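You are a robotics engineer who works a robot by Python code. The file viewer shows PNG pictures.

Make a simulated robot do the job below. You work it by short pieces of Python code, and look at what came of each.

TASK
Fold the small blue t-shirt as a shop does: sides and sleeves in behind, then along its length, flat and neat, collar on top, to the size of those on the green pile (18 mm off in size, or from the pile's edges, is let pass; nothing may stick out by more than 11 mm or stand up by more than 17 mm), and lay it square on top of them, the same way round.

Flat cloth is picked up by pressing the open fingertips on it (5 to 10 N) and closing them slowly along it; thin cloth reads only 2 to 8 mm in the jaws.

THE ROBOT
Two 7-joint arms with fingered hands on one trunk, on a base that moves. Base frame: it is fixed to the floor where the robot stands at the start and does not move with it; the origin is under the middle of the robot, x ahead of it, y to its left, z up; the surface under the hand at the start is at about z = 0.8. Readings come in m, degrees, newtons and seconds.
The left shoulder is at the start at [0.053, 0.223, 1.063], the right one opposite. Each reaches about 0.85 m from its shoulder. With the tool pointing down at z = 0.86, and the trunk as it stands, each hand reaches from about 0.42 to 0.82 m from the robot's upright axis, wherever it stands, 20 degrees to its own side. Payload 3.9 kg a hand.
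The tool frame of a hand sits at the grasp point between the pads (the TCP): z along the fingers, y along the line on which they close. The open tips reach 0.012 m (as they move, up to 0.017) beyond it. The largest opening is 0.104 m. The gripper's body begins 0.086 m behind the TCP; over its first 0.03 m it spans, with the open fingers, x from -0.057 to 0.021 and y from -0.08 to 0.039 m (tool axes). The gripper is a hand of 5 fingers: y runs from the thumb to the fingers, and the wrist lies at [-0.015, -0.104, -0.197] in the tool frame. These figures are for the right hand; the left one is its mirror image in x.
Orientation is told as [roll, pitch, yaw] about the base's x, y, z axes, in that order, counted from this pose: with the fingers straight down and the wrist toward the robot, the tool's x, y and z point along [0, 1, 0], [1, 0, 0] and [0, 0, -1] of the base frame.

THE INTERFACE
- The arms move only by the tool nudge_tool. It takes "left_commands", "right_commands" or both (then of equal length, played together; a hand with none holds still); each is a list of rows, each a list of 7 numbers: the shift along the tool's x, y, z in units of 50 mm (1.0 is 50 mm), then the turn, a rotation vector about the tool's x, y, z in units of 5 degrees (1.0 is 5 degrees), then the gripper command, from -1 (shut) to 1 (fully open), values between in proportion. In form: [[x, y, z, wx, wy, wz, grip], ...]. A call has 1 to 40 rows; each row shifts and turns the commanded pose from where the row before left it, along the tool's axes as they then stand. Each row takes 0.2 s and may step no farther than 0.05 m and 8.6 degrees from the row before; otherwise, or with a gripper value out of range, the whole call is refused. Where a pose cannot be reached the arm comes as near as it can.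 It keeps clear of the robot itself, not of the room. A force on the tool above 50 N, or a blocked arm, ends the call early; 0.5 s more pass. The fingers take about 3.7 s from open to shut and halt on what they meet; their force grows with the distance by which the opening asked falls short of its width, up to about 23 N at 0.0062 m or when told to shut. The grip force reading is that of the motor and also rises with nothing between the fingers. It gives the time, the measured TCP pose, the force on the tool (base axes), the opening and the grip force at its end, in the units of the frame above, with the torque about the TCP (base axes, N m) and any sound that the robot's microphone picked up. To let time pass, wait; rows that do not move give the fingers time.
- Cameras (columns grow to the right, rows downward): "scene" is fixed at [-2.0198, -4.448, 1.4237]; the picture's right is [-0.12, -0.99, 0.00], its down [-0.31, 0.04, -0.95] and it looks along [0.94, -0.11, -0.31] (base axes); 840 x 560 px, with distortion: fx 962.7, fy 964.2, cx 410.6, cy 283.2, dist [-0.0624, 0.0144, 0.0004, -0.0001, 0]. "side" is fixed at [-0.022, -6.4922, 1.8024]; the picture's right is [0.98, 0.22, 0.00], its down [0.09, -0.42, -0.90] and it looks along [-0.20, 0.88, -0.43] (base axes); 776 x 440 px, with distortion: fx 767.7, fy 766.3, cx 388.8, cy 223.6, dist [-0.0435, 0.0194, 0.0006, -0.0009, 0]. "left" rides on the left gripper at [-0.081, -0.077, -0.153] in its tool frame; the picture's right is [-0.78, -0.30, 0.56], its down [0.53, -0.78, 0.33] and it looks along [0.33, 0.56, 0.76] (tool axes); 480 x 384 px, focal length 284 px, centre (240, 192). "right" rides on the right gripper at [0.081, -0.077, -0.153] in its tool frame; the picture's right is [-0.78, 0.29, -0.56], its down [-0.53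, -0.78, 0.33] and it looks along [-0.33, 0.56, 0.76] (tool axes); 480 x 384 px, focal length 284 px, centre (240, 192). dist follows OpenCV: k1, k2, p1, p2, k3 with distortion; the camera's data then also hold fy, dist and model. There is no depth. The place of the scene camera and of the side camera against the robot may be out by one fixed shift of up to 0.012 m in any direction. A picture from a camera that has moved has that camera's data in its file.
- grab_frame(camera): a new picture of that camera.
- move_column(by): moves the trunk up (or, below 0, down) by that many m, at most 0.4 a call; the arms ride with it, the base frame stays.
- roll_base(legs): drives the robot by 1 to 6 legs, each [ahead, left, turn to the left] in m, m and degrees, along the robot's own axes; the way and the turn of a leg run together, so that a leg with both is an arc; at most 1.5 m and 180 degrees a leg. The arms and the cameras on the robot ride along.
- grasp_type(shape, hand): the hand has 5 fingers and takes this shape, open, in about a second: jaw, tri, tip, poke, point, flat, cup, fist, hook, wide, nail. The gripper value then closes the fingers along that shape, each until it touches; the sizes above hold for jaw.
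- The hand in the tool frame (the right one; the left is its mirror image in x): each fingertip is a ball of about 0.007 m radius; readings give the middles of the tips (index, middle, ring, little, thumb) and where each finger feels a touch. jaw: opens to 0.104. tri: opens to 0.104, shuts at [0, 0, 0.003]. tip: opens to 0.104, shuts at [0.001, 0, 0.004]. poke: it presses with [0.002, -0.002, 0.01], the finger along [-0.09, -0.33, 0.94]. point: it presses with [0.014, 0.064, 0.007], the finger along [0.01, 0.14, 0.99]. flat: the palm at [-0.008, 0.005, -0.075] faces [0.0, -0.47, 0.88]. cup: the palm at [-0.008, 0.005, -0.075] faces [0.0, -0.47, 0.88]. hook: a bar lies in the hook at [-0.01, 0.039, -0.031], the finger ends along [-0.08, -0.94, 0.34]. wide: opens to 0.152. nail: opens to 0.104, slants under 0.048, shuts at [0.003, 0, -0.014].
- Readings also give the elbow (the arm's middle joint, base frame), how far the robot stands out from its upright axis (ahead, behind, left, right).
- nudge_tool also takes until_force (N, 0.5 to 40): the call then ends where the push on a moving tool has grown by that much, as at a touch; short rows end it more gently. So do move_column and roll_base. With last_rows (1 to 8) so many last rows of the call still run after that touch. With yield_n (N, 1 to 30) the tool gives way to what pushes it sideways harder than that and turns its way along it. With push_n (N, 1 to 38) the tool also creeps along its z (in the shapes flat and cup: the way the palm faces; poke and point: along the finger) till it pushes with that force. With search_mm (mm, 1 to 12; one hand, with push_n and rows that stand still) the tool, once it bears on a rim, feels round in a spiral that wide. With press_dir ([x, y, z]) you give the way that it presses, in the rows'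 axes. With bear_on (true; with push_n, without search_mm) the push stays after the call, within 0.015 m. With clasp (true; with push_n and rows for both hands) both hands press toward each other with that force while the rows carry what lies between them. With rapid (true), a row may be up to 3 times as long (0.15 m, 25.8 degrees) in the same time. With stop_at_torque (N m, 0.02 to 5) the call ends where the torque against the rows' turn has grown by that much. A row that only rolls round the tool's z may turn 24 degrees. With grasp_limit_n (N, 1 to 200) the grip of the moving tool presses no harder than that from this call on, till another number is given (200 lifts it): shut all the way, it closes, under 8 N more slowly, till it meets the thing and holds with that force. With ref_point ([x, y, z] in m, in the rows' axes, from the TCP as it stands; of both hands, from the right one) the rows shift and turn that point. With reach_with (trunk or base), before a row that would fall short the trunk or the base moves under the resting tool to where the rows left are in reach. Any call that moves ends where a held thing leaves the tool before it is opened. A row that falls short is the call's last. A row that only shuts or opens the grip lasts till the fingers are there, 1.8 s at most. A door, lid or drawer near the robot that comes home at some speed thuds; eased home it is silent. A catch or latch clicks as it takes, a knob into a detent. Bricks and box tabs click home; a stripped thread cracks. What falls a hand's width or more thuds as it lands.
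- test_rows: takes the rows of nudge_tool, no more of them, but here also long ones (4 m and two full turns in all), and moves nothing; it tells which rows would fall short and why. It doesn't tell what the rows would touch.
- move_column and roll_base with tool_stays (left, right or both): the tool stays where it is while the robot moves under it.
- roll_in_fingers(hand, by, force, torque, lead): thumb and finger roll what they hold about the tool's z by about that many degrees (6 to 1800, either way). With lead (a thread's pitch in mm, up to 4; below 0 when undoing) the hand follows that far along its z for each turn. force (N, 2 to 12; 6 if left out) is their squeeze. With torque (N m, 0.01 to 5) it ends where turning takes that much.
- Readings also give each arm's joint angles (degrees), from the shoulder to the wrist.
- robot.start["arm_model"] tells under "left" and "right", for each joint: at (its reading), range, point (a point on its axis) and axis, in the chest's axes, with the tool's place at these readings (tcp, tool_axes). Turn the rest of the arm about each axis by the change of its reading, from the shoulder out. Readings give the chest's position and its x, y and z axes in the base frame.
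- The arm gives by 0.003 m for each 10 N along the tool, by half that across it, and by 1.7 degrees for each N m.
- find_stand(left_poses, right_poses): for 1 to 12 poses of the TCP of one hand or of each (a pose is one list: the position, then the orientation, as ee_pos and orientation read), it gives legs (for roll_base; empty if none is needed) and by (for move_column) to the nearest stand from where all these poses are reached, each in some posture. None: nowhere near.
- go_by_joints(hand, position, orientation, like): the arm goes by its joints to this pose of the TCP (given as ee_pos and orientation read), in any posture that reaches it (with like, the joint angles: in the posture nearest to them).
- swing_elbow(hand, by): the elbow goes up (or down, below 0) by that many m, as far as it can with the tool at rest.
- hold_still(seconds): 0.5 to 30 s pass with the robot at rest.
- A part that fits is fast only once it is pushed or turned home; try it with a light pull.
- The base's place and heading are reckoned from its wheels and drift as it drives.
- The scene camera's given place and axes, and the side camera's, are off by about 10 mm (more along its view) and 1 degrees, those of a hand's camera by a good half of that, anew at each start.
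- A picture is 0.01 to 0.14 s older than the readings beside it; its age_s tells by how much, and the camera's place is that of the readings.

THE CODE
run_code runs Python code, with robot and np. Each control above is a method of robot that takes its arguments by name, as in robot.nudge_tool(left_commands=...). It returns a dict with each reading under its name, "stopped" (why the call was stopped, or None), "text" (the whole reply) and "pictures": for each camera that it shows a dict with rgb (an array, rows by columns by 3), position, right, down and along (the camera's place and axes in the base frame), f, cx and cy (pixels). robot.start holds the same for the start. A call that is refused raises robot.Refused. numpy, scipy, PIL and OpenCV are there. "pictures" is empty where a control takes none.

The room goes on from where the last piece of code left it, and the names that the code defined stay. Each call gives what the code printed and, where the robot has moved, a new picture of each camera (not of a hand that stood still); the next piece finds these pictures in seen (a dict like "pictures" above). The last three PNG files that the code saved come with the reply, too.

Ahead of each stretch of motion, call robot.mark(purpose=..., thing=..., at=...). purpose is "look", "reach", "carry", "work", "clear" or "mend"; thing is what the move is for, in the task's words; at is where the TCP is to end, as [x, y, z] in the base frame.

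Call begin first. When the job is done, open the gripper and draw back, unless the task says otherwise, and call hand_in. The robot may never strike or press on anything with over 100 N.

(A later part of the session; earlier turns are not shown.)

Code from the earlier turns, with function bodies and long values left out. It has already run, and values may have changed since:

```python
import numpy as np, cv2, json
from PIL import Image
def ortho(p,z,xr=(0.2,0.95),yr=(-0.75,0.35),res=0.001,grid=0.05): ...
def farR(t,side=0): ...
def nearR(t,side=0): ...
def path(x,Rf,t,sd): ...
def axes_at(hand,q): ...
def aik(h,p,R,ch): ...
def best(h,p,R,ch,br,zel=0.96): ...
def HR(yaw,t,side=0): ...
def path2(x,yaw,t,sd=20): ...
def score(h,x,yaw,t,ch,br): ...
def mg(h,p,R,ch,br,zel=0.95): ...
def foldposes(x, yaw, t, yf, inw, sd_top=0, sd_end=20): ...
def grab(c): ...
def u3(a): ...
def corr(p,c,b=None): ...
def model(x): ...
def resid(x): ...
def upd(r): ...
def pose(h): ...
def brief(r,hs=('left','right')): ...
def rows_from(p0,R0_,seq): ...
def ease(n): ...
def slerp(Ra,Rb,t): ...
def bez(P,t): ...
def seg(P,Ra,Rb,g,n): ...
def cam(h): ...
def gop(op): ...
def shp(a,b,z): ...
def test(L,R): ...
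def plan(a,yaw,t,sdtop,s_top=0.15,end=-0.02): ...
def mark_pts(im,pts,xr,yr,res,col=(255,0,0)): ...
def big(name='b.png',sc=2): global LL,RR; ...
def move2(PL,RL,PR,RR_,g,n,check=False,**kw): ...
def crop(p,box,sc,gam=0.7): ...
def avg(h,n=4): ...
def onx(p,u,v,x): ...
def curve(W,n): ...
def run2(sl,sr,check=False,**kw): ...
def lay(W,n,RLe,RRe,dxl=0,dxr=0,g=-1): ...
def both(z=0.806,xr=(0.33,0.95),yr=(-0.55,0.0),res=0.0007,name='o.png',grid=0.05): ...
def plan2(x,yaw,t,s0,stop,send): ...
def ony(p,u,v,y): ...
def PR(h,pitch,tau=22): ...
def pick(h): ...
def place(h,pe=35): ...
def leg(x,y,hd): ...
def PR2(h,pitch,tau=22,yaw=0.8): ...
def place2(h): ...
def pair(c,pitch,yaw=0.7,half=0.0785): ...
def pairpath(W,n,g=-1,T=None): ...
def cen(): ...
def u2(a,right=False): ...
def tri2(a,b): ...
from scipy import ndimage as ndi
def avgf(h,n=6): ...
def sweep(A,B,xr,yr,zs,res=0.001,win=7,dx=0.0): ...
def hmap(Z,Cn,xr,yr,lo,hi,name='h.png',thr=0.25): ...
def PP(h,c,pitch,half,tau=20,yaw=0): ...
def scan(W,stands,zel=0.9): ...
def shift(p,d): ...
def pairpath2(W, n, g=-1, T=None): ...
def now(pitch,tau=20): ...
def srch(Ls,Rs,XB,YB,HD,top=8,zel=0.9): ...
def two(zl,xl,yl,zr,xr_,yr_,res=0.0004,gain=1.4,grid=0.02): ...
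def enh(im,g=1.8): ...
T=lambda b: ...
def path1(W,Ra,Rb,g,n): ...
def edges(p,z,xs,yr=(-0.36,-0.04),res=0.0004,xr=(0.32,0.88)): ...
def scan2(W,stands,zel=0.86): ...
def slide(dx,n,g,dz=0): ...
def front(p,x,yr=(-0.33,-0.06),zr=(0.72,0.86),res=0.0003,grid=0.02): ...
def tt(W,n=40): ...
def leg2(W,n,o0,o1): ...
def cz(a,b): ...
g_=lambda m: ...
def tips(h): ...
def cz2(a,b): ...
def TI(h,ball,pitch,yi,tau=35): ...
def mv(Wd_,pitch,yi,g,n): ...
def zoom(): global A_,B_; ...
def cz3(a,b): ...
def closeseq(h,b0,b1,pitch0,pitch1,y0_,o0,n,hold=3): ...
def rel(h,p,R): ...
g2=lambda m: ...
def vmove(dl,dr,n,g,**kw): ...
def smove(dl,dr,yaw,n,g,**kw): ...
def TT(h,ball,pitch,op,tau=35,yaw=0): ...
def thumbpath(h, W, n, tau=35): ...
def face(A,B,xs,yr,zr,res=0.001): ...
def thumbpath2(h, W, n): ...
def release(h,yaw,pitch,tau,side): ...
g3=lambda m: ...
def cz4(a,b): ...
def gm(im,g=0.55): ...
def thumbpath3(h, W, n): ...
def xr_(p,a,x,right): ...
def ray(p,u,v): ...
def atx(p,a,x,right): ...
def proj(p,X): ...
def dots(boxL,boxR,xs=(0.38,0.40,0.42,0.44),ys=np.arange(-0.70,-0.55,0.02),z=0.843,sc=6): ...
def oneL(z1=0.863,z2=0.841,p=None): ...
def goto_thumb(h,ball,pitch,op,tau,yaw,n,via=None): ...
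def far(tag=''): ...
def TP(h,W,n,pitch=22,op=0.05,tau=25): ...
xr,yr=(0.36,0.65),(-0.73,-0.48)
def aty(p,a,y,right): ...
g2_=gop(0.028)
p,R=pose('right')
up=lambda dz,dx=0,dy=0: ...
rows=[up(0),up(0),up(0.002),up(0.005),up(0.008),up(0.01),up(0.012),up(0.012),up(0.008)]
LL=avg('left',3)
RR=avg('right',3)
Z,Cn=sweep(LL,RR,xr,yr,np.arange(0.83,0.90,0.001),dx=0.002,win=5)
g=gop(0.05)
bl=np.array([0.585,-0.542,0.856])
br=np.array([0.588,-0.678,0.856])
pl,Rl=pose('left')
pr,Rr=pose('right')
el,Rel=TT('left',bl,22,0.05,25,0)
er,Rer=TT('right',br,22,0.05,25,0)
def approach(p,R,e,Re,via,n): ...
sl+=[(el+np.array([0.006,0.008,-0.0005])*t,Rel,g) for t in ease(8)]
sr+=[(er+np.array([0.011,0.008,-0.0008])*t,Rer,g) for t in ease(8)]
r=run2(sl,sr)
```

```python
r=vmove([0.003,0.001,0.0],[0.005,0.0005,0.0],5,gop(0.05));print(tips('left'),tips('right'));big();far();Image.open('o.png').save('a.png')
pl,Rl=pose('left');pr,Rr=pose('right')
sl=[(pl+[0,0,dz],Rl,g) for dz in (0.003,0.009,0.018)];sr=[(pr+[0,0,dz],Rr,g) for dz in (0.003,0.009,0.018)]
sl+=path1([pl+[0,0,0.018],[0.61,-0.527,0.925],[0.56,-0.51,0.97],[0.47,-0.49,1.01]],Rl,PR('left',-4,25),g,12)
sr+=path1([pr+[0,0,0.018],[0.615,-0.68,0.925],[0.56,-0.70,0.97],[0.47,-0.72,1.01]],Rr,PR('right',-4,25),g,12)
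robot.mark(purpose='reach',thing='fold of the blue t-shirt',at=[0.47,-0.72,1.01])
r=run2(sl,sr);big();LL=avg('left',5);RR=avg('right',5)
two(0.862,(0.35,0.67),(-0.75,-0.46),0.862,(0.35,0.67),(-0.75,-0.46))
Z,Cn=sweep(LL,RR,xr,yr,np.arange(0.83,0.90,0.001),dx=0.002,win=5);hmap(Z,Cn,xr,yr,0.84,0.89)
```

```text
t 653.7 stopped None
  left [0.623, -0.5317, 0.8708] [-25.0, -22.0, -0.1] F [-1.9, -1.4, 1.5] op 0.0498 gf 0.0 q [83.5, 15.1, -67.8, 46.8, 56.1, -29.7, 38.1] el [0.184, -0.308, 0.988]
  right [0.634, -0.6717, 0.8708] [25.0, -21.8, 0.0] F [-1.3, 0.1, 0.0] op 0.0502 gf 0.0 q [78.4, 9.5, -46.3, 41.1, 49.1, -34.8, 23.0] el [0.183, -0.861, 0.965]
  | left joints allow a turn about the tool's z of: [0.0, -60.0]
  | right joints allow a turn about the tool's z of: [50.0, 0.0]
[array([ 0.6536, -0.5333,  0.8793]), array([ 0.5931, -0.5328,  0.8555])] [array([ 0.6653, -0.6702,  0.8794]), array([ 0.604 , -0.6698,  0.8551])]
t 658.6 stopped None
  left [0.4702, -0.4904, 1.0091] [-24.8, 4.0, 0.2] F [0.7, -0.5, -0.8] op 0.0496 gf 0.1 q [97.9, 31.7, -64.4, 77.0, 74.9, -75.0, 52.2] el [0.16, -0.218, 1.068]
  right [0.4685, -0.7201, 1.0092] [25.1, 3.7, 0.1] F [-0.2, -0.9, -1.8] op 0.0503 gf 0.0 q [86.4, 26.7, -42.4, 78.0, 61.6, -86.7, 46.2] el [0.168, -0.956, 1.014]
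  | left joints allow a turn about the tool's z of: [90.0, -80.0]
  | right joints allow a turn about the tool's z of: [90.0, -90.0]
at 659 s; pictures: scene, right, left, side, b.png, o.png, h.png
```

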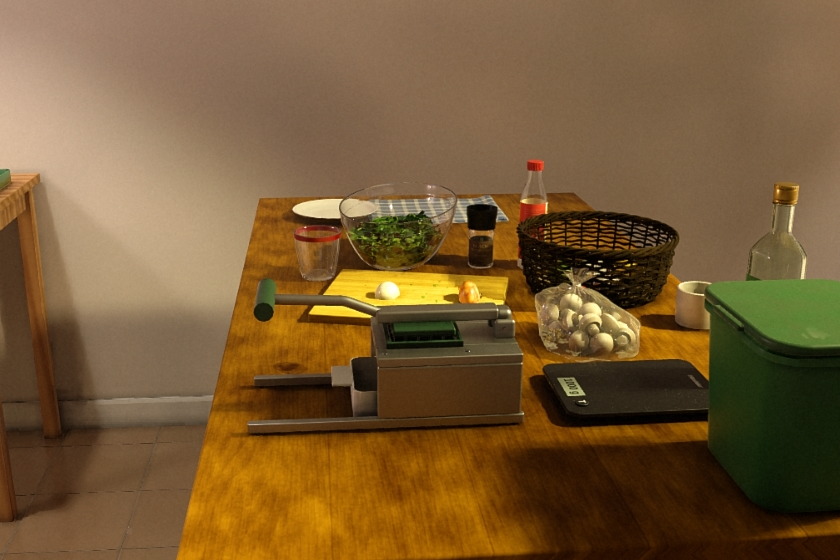

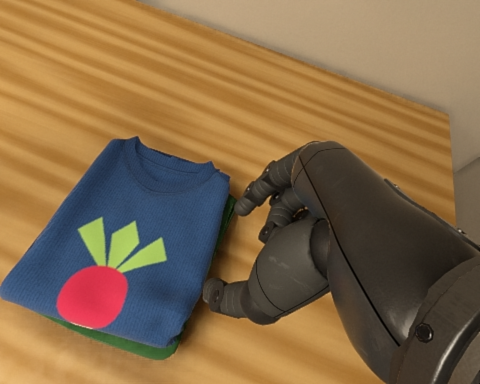

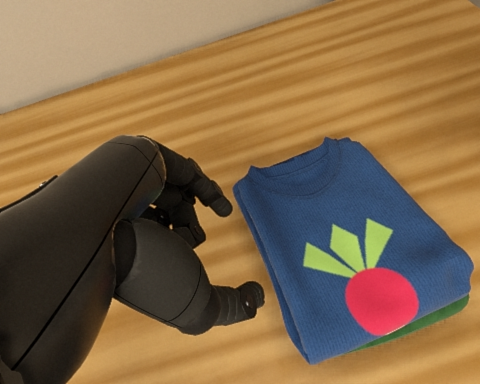

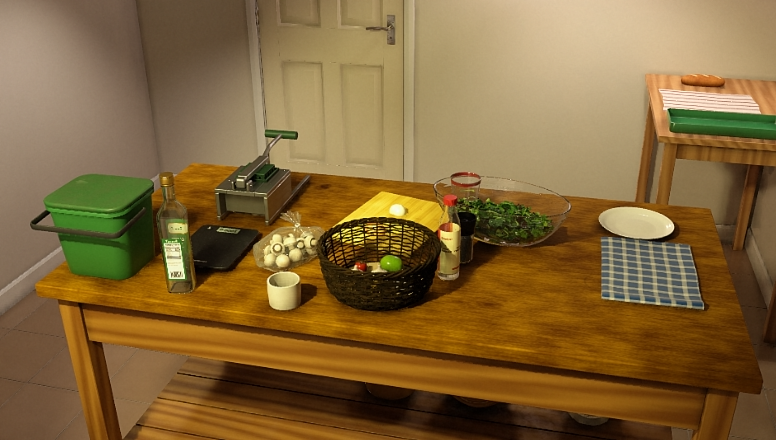

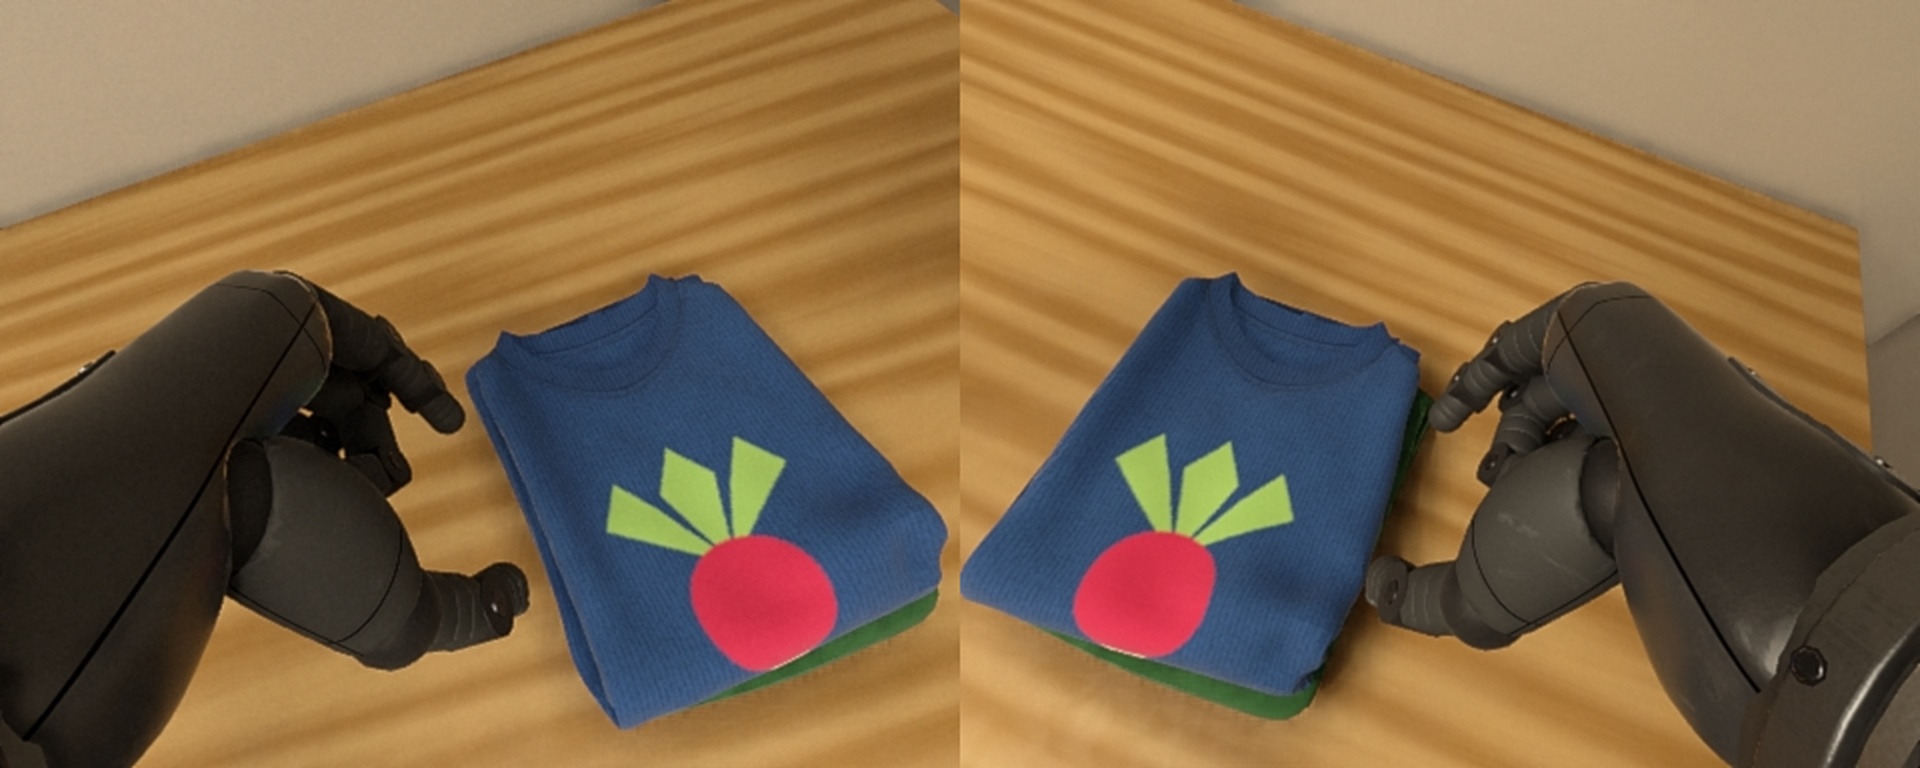

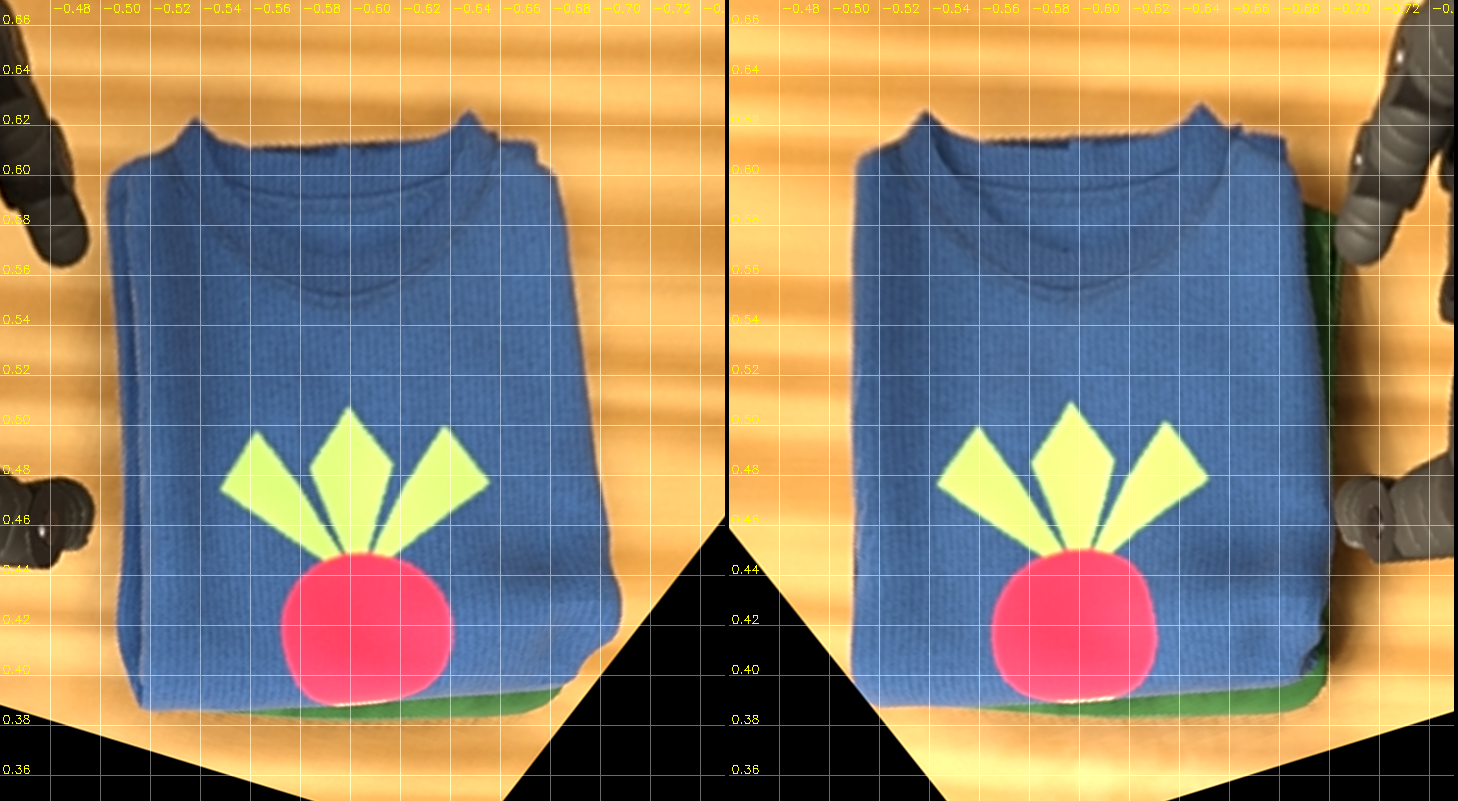

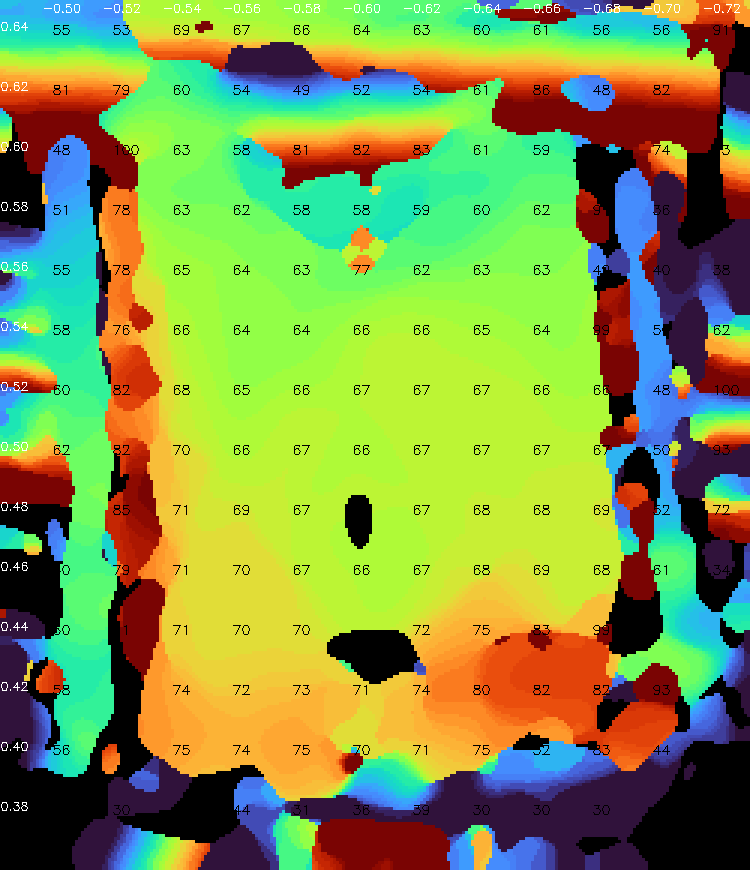

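```python
g=gop(0.05)
def press_thumb(h,xy,via=None,pitch=25,tau=25,n=10,zlow=0.866,F=5,steps=6):
    p,R=pose(h);e,Re=TT(h,[xy[0],xy[1],zlow],pitch,0.05,tau,0)
    W=[p]+([np.array(v) for v in via] if via is not None else [])+[e+[0,0,0.024],e]
    s=path1(W,R,Re,g,n)
    t=test(s,None) if h=='left' else test(None,s)
    if 'every row' not in t: print(t);return
    r=robot.nudge_tool(**{h+'_commands':rows_from(p,R,s)})
    brief(r);p,R=pose(h)
    r=robot.nudge_tool(**{h+'_commands':[[*map(float,R.T@np.array([0,0,-0.002])/0.05),0,0,0,g]]*steps},until_force=F);brief(r);print(tips(h))
robot.mark(purpose='work',thing='fold of the blue t-shirt, press flat',at=[0.457,-0.684,0.875])
press_thumb('right',(0.427,-0.682),n=12);big()
```

```text
t 661.6 stopped None
  left [0.4704, -0.4902, 1.009] [-24.8, 4.0, 0.2] F [0.7, -0.7, -0.6] op 0.0496 gf 0.0 q [97.7, 31.6, -64.4, 76.7, 74.9, -74.8, 52.0] el [0.16, -0.218, 1.069]
  right [0.4558, -0.6833, 0.8819] [24.8, -24.8, 0.2] F [-0.4, 0.4, -1.4] op 0.0503 gf 0.1 q [57.9, 33.7, -46.8, 103.6, 26.1, -54.1, 58.7] el [0.095, -0.991, 0.892]
  | right joints allow a turn about the tool's z of: [140.0, -30.0]
t 663.9 stopped stopped in row 6 (right hand): the force on the tool changed by as much as was asked; the commanded pose now lies on the row's line, as far along as the tool got
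  left [0.4703, -0.4902, 1.0088] [-24.8, 4.0, 0.1] F [0.8, -0.8, -0.6] op 0.0496 gf 0.0 q [97.7, 31.6, -64.4, 76.7, 74.9, -74.8, 52.0] el [0.16, -0.219, 1.069]
  right [0.4554, -0.6836, 0.8736] [24.9, -24.7, 0.2] F [-0.7, 0.8, 1.8] op 0.0498 gf 0.1 q [56.9, 33.6, -46.7, 103.3, 25.5, -53.2, 58.7] el [0.092, -0.99, 0.888]
  | right joints allow a turn about the tool's z of: [90.0, -30.0]
  | stopped in row 6 (right hand): the force on the tool changed by as much as was asked; the commanded pose now lies on the row's line, as far along as the tool got
[array([ 0.4863, -0.682 ,  0.8838]), array([ 0.428 , -0.6825,  0.8578])]
at 664 s; pictures: scene, right, side, b.png
```

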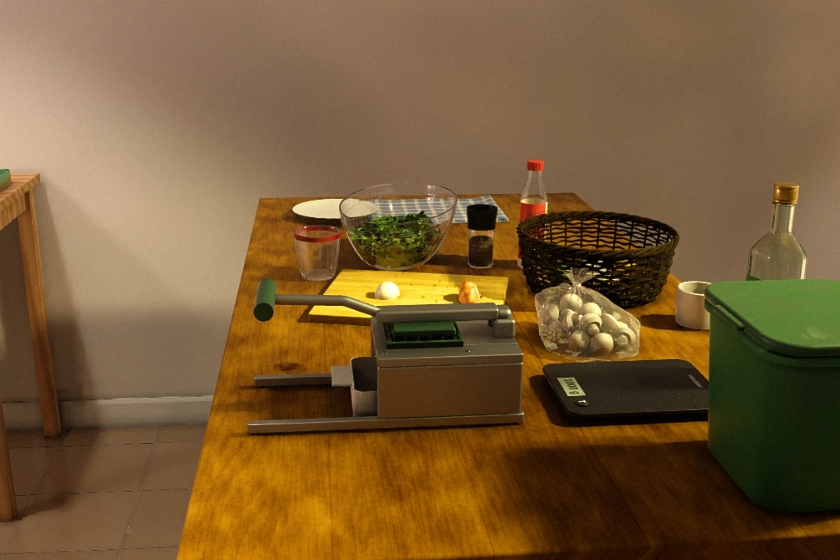

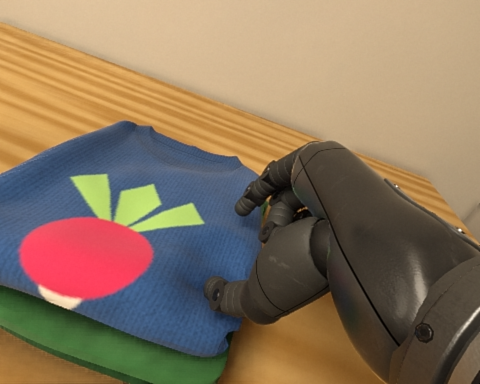

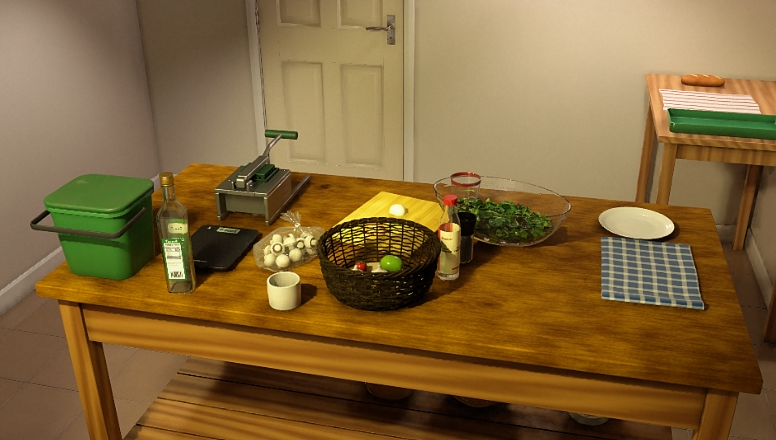

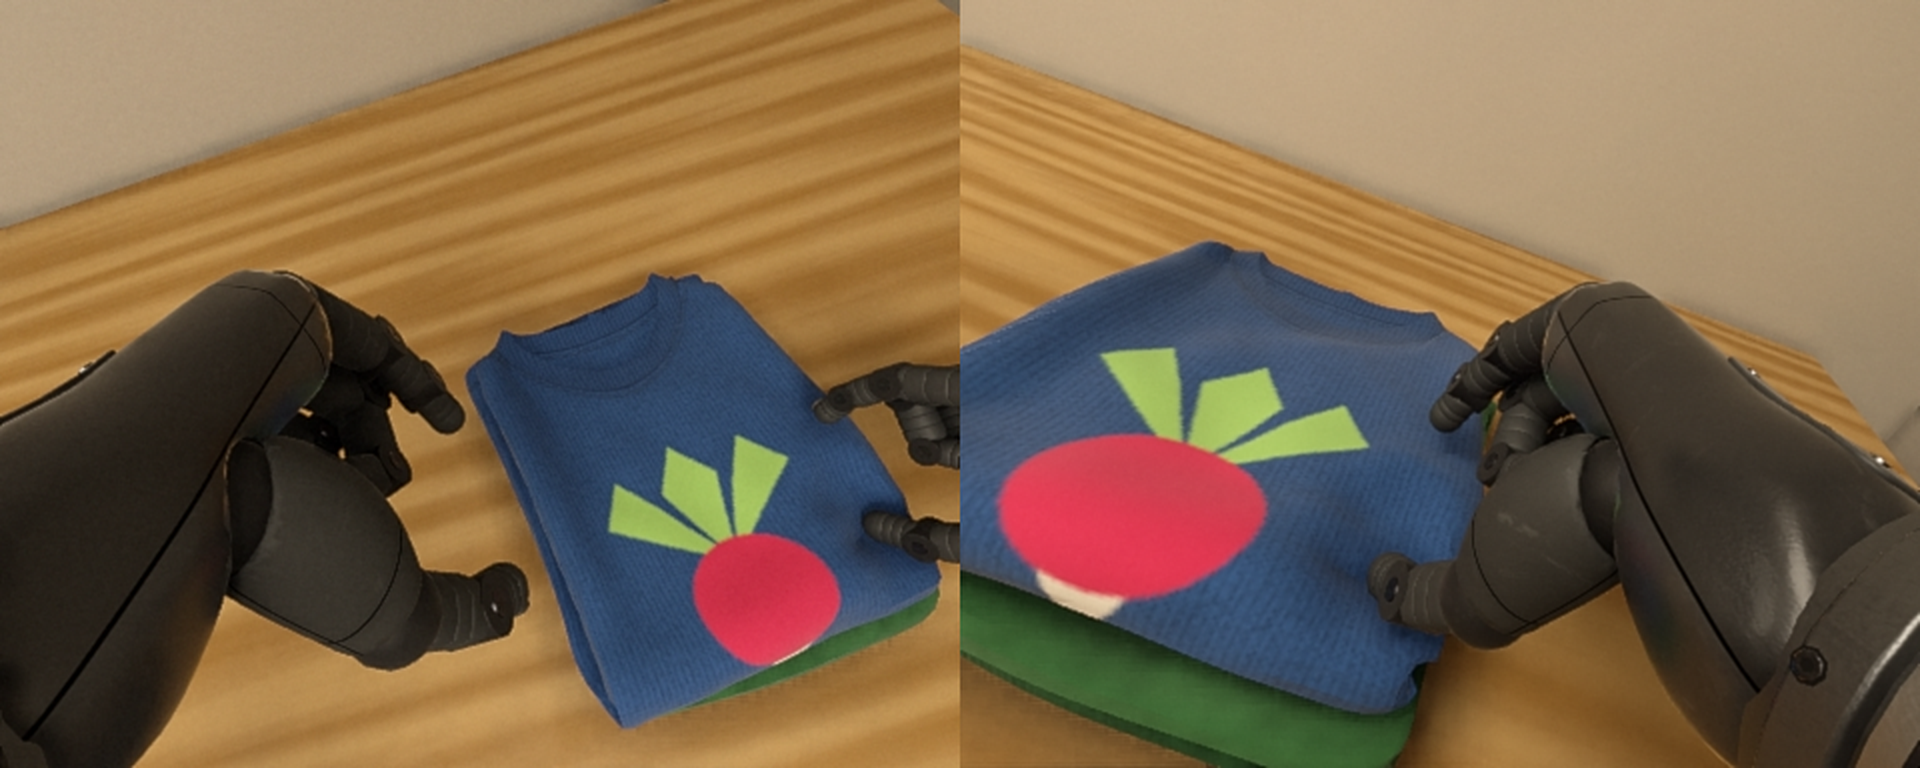

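```python
p,R=pose('right')
robot.mark(purpose='work',thing='fold of the blue t-shirt, press flat',at=[0.448,-0.652,0.875])
press_thumb('right',(0.419,-0.650),via=[p+[0,0,0.024],p+[-0.004,0.016,0.040]],n=11,zlow=0.864,steps=5)
big();Image.open('b.png').save('a.png')
pr,Rr=pose('right')
sr=path1([pr,pr+[0,0,0.03],[0.46,-0.685,0.96],[0.47,-0.72,1.01]],Rr,PR('right',-4,25),g,13)
sr=[(pr+[0,0,dz],Rr,g) for dz in (0.004,0.012,0.024)]+path1([pr+[0,0,0.024],[0.455,-0.675,0.95],[0.47,-0.72,1.01]],Rr,PR('right',-4,25),g,10)
robot.mark(purpose='clear',thing='blue t-shirt',at=[0.47,-0.72,1.01])
r=robot.nudge_tool(right_commands=rows_from(pr,Rr,sr));brief(r);LL=avg('left',5);RR=avg('right',5)
two(0.862,(0.35,0.67),(-0.75,-0.46),0.862,(0.35,0.67),(-0.75,-0.46))
Z,Cn=sweep(LL,RR,xr,yr,np.arange(0.83,0.90,0.001),dx=0.002,win=5);hmap(Z,Cn,xr,yr,0.84,0.89)
```

```text
t 666.5 stopped None
  left [0.4703, -0.49, 1.009] [-24.8, 4.0, 0.2] F [1.0, -0.8, -0.6] op 0.0496 gf 0.1 q [97.7, 31.6, -64.4, 76.8, 74.9, -74.8, 52.0] el [0.16, -0.218, 1.069]
  right [0.4479, -0.6507, 0.8792] [24.9, -25.1, 0.2] F [-0.5, 0.1, -0.9] op 0.0503 gf 0.1 q [57.1, 29.0, -47.4, 104.4, 21.0, -57.2, 60.7] el [0.102, -0.967, 0.88]
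  | right joints allow a turn about the tool's z of: [130.0, -40.0]
t 668.3 stopped stopped in row 5 (right hand): the force on the tool changed by as much as was asked; the commanded pose now lies on the row's line, as far along as the tool got
  left [0.4703, -0.4901, 1.0087] [-24.8, 4.0, 0.1] F [0.5, -0.6, -0.9] op 0.0496 gf 0.1 q [97.7, 31.6, -64.4, 76.7, 74.9, -74.8, 51.9] el [0.16, -0.219, 1.069]
  right [0.4482, -0.6508, 0.8744] [24.9, -25.0, 0.2] F [-0.3, 0.6, 1.8] op 0.0498 gf 0.0 q [56.5, 29.0, -47.4, 104.1, 20.7, -56.6, 60.6] el [0.1, -0.967, 0.878]
  | right joints allow a turn about the tool's z of: [90.0, -40.0]
  | stopped in row 5 (right hand): the force on the tool changed by as much as was asked; the commanded pose now lies on the row's line, as far along as the tool got
[array([ 0.479 , -0.6492,  0.8848]), array([ 0.4194, -0.6492,  0.858 ])]
t 671.6 stopped None
  left [0.4703, -0.4902, 1.009] [-24.8, 4.0, 0.2] F [0.5, -0.6, -0.9] op 0.0496 gf 0.0 q [97.7, 31.7, -64.4, 76.9, 74.9, -74.9, 52.1] el [0.16, -0.218, 1.069]
  right [0.4686, -0.7209, 1.0089] [25.3, 3.4, -0.3] F [-0.1, -0.9, -1.4] op 0.0509 gf 0.1 q [84.6, 25.7, -39.4, 78.5, 59.1, -87.9, 45.7] el [0.168, -0.951, 1.007]
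  | right joints allow a turn about the tool's z of: [90.0, -90.0]
at 672 s; pictures: scene, right, side, a.png, o.png, h.png
```

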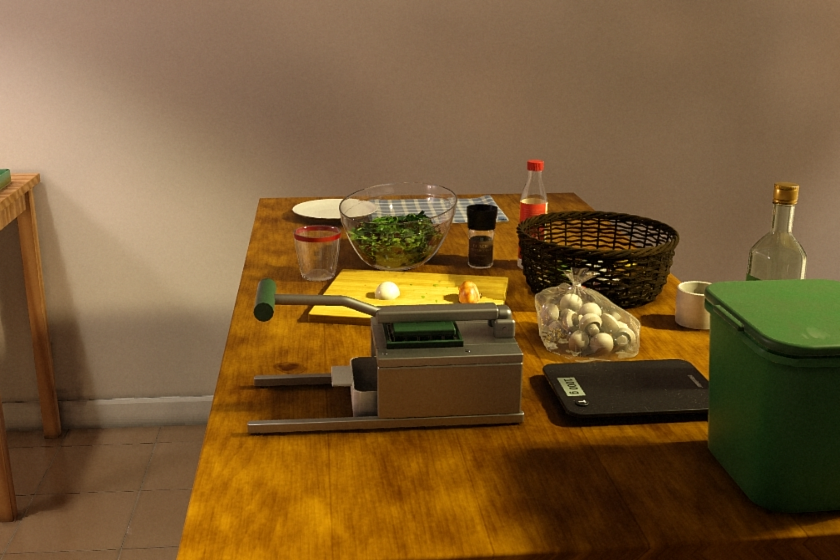

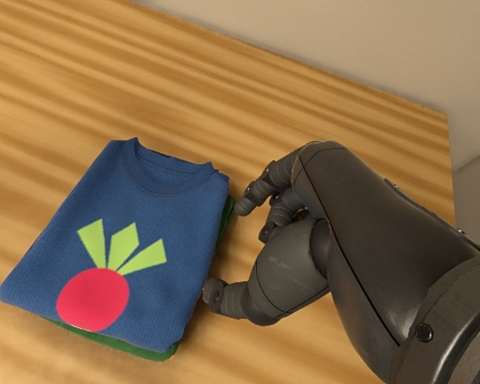

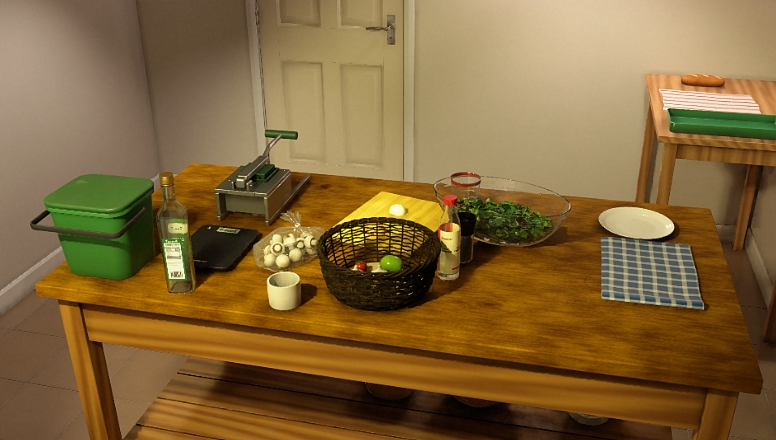

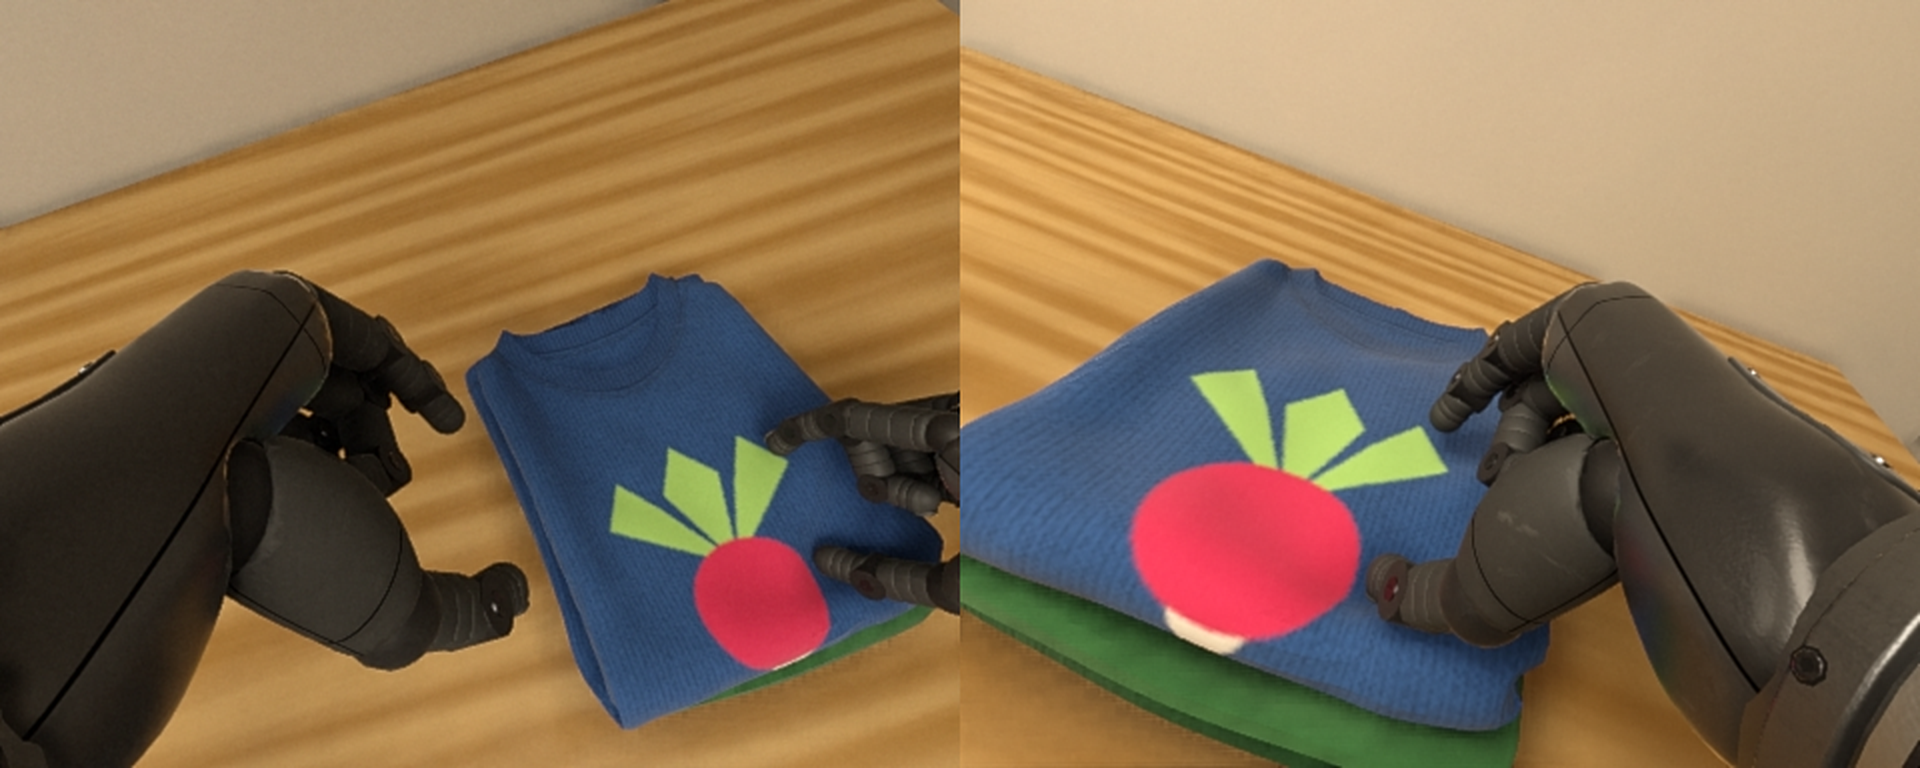

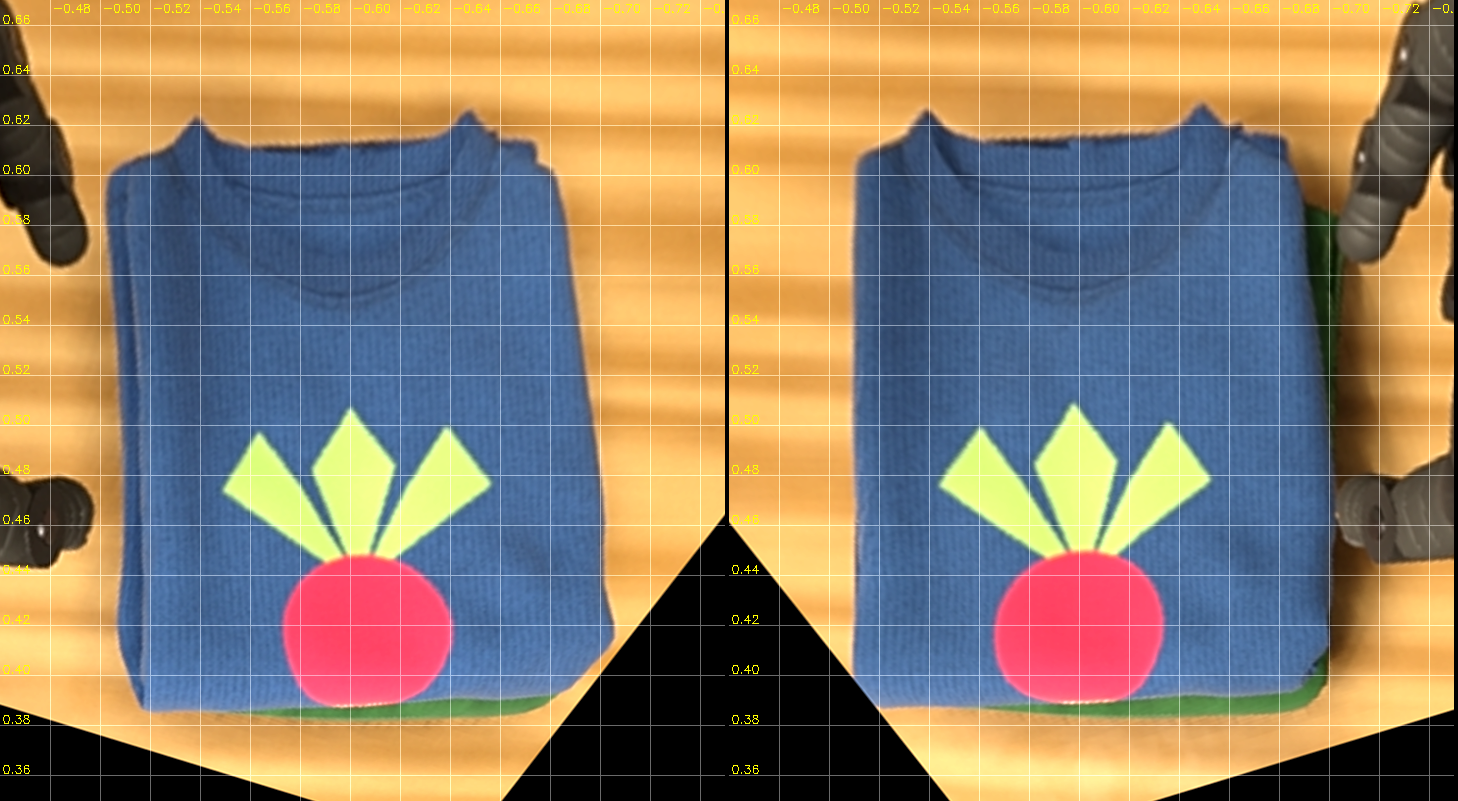

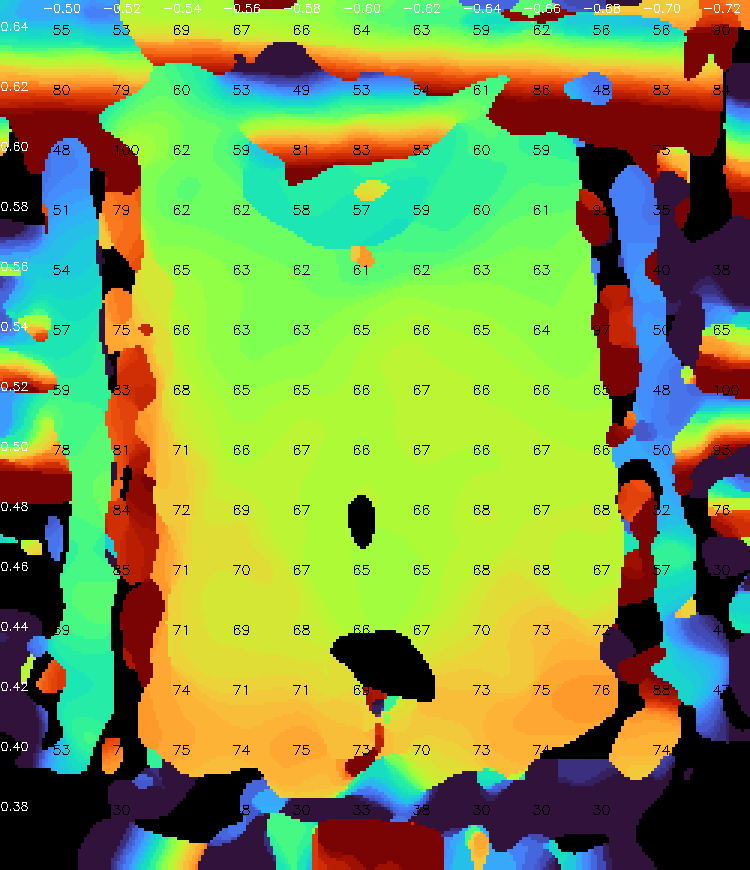

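```python
LL=avg('left',8);RR=avg('right',8)
gm(Image.fromarray(LL['rgb']).crop((225,120,385,220)).resize((1440,900),Image.BICUBIC),0.6).save('a.png')
gm(Image.fromarray(RR['rgb']).crop((90,120,250,220)).resize((1440,900),Image.BICUBIC),0.6).save('c.png')
two(0.851,(0.57,0.65),(-0.72,-0.49),0.851,(0.57,0.65),(-0.72,-0.49),res=0.00025,grid=0.01)
```

```text
at 672 s; pictures: a.png, c.png, o.png
```

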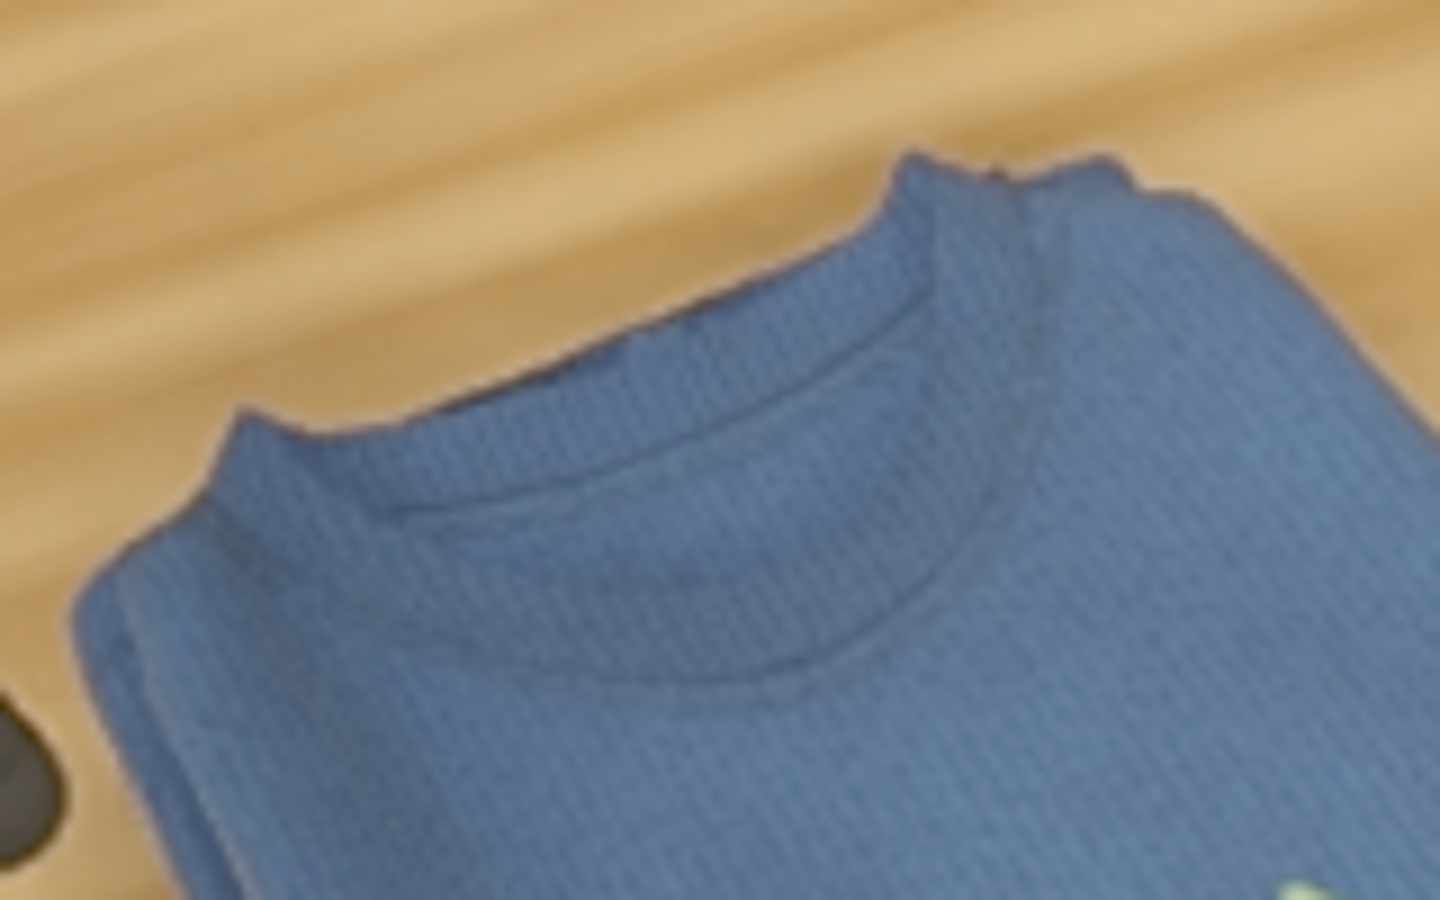

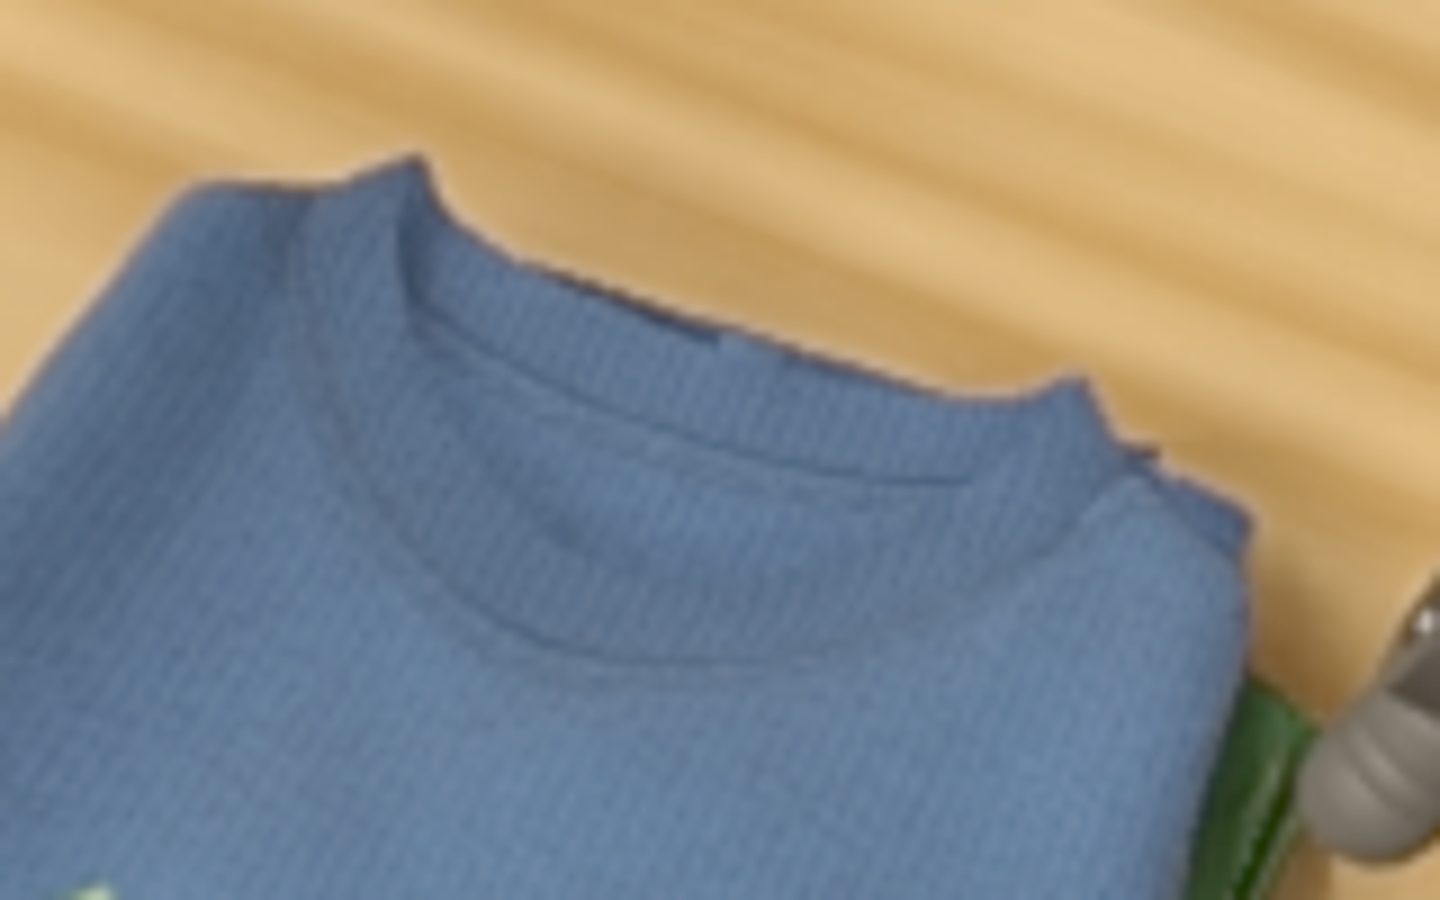

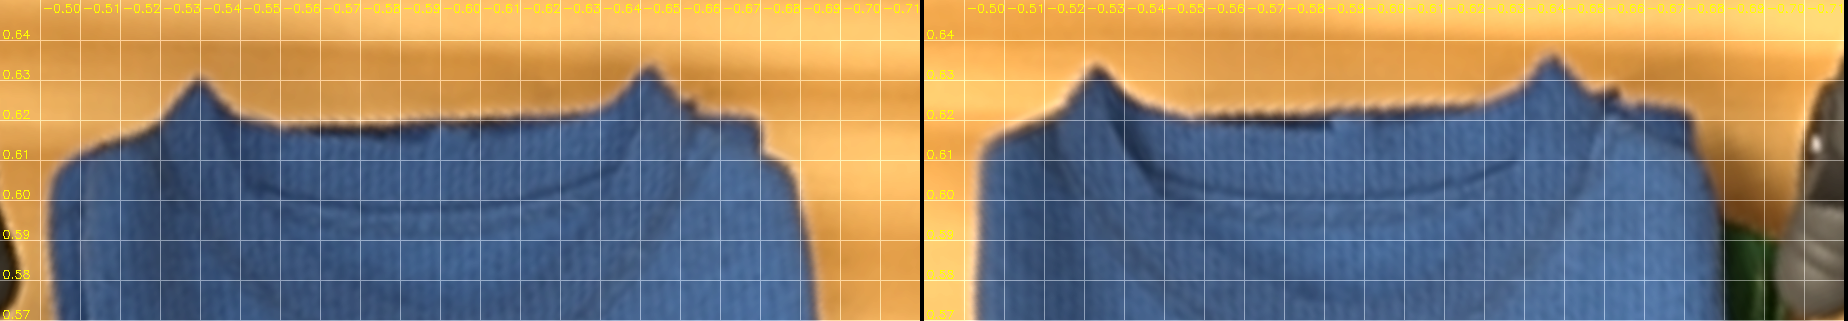

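```python
a=ortho(LL,0.858,(0.37,0.64),(-0.545,-0.485),0.00025,0.01);b_=ortho(RR,0.858,(0.37,0.64),(-0.725,-0.665),0.00025,0.01)
a0=ortho(LL,0.858,(0.37,0.64),(-0.545,-0.485),0.00025,0);b0=ortho(RR,0.858,(0.37,0.64),(-0.725,-0.665),0.00025,0)
gm(Image.fromarray(np.hstack([a,a0,b_,b0])),0.55).save('o.png')
ys=np.arange(-0.485,-0.545,-0.00025)
for x in np.arange(0.60,0.385,-0.015):
    i=int((0.64-x)/0.00025);row=a0[i-6:i+6].astype(float).mean(0)
    e=np.argmax(row[:,2]>row[:,0]);lum=ndi.gaussian_filter1d(row.sum(1),1.5);d=np.gradient(lum)
    j=e+10+np.argmax(d[e+10:e+60])
    print(round(x,3),'lower',ys[e].round(4),'top',ys[j].round(4),'diff mm',round((ys[e]-ys[j])*1000,1))
```

```text
0.6 lower -0.504 top -0.5112 diff mm 7.2
0.585 lower -0.5032 top -0.5097 diff mm 6.5
0.57 lower -0.5042 top -0.5115 diff mm 7.2
0.555 lower -0.5055 top -0.5127 diff mm 7.2
0.54 lower -0.5067 top -0.5137 diff mm 7.0
0.525 lower -0.508 top -0.5147 diff mm 6.7
0.51 lower -0.5085 top -0.5155 diff mm 7.0
0.495 lower -0.5095 top -0.5157 diff mm 6.2
0.48 lower -0.5097 top -0.5162 diff mm 6.5
0.465 lower -0.5097 top -0.5162 diff mm 6.5
0.45 lower -0.5095 top -0.5167 diff mm 7.2
0.435 lower -0.5082 top -0.5172 diff mm 9.0
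0.42 lower -0.5072 top -0.517 diff mm 9.7
0.405 lower -0.5102 top -0.5162 diff mm 6.0
0.39 lower -0.5155 top -0.518 diff mm 2.5
at 672 s; pictures: o.png
```

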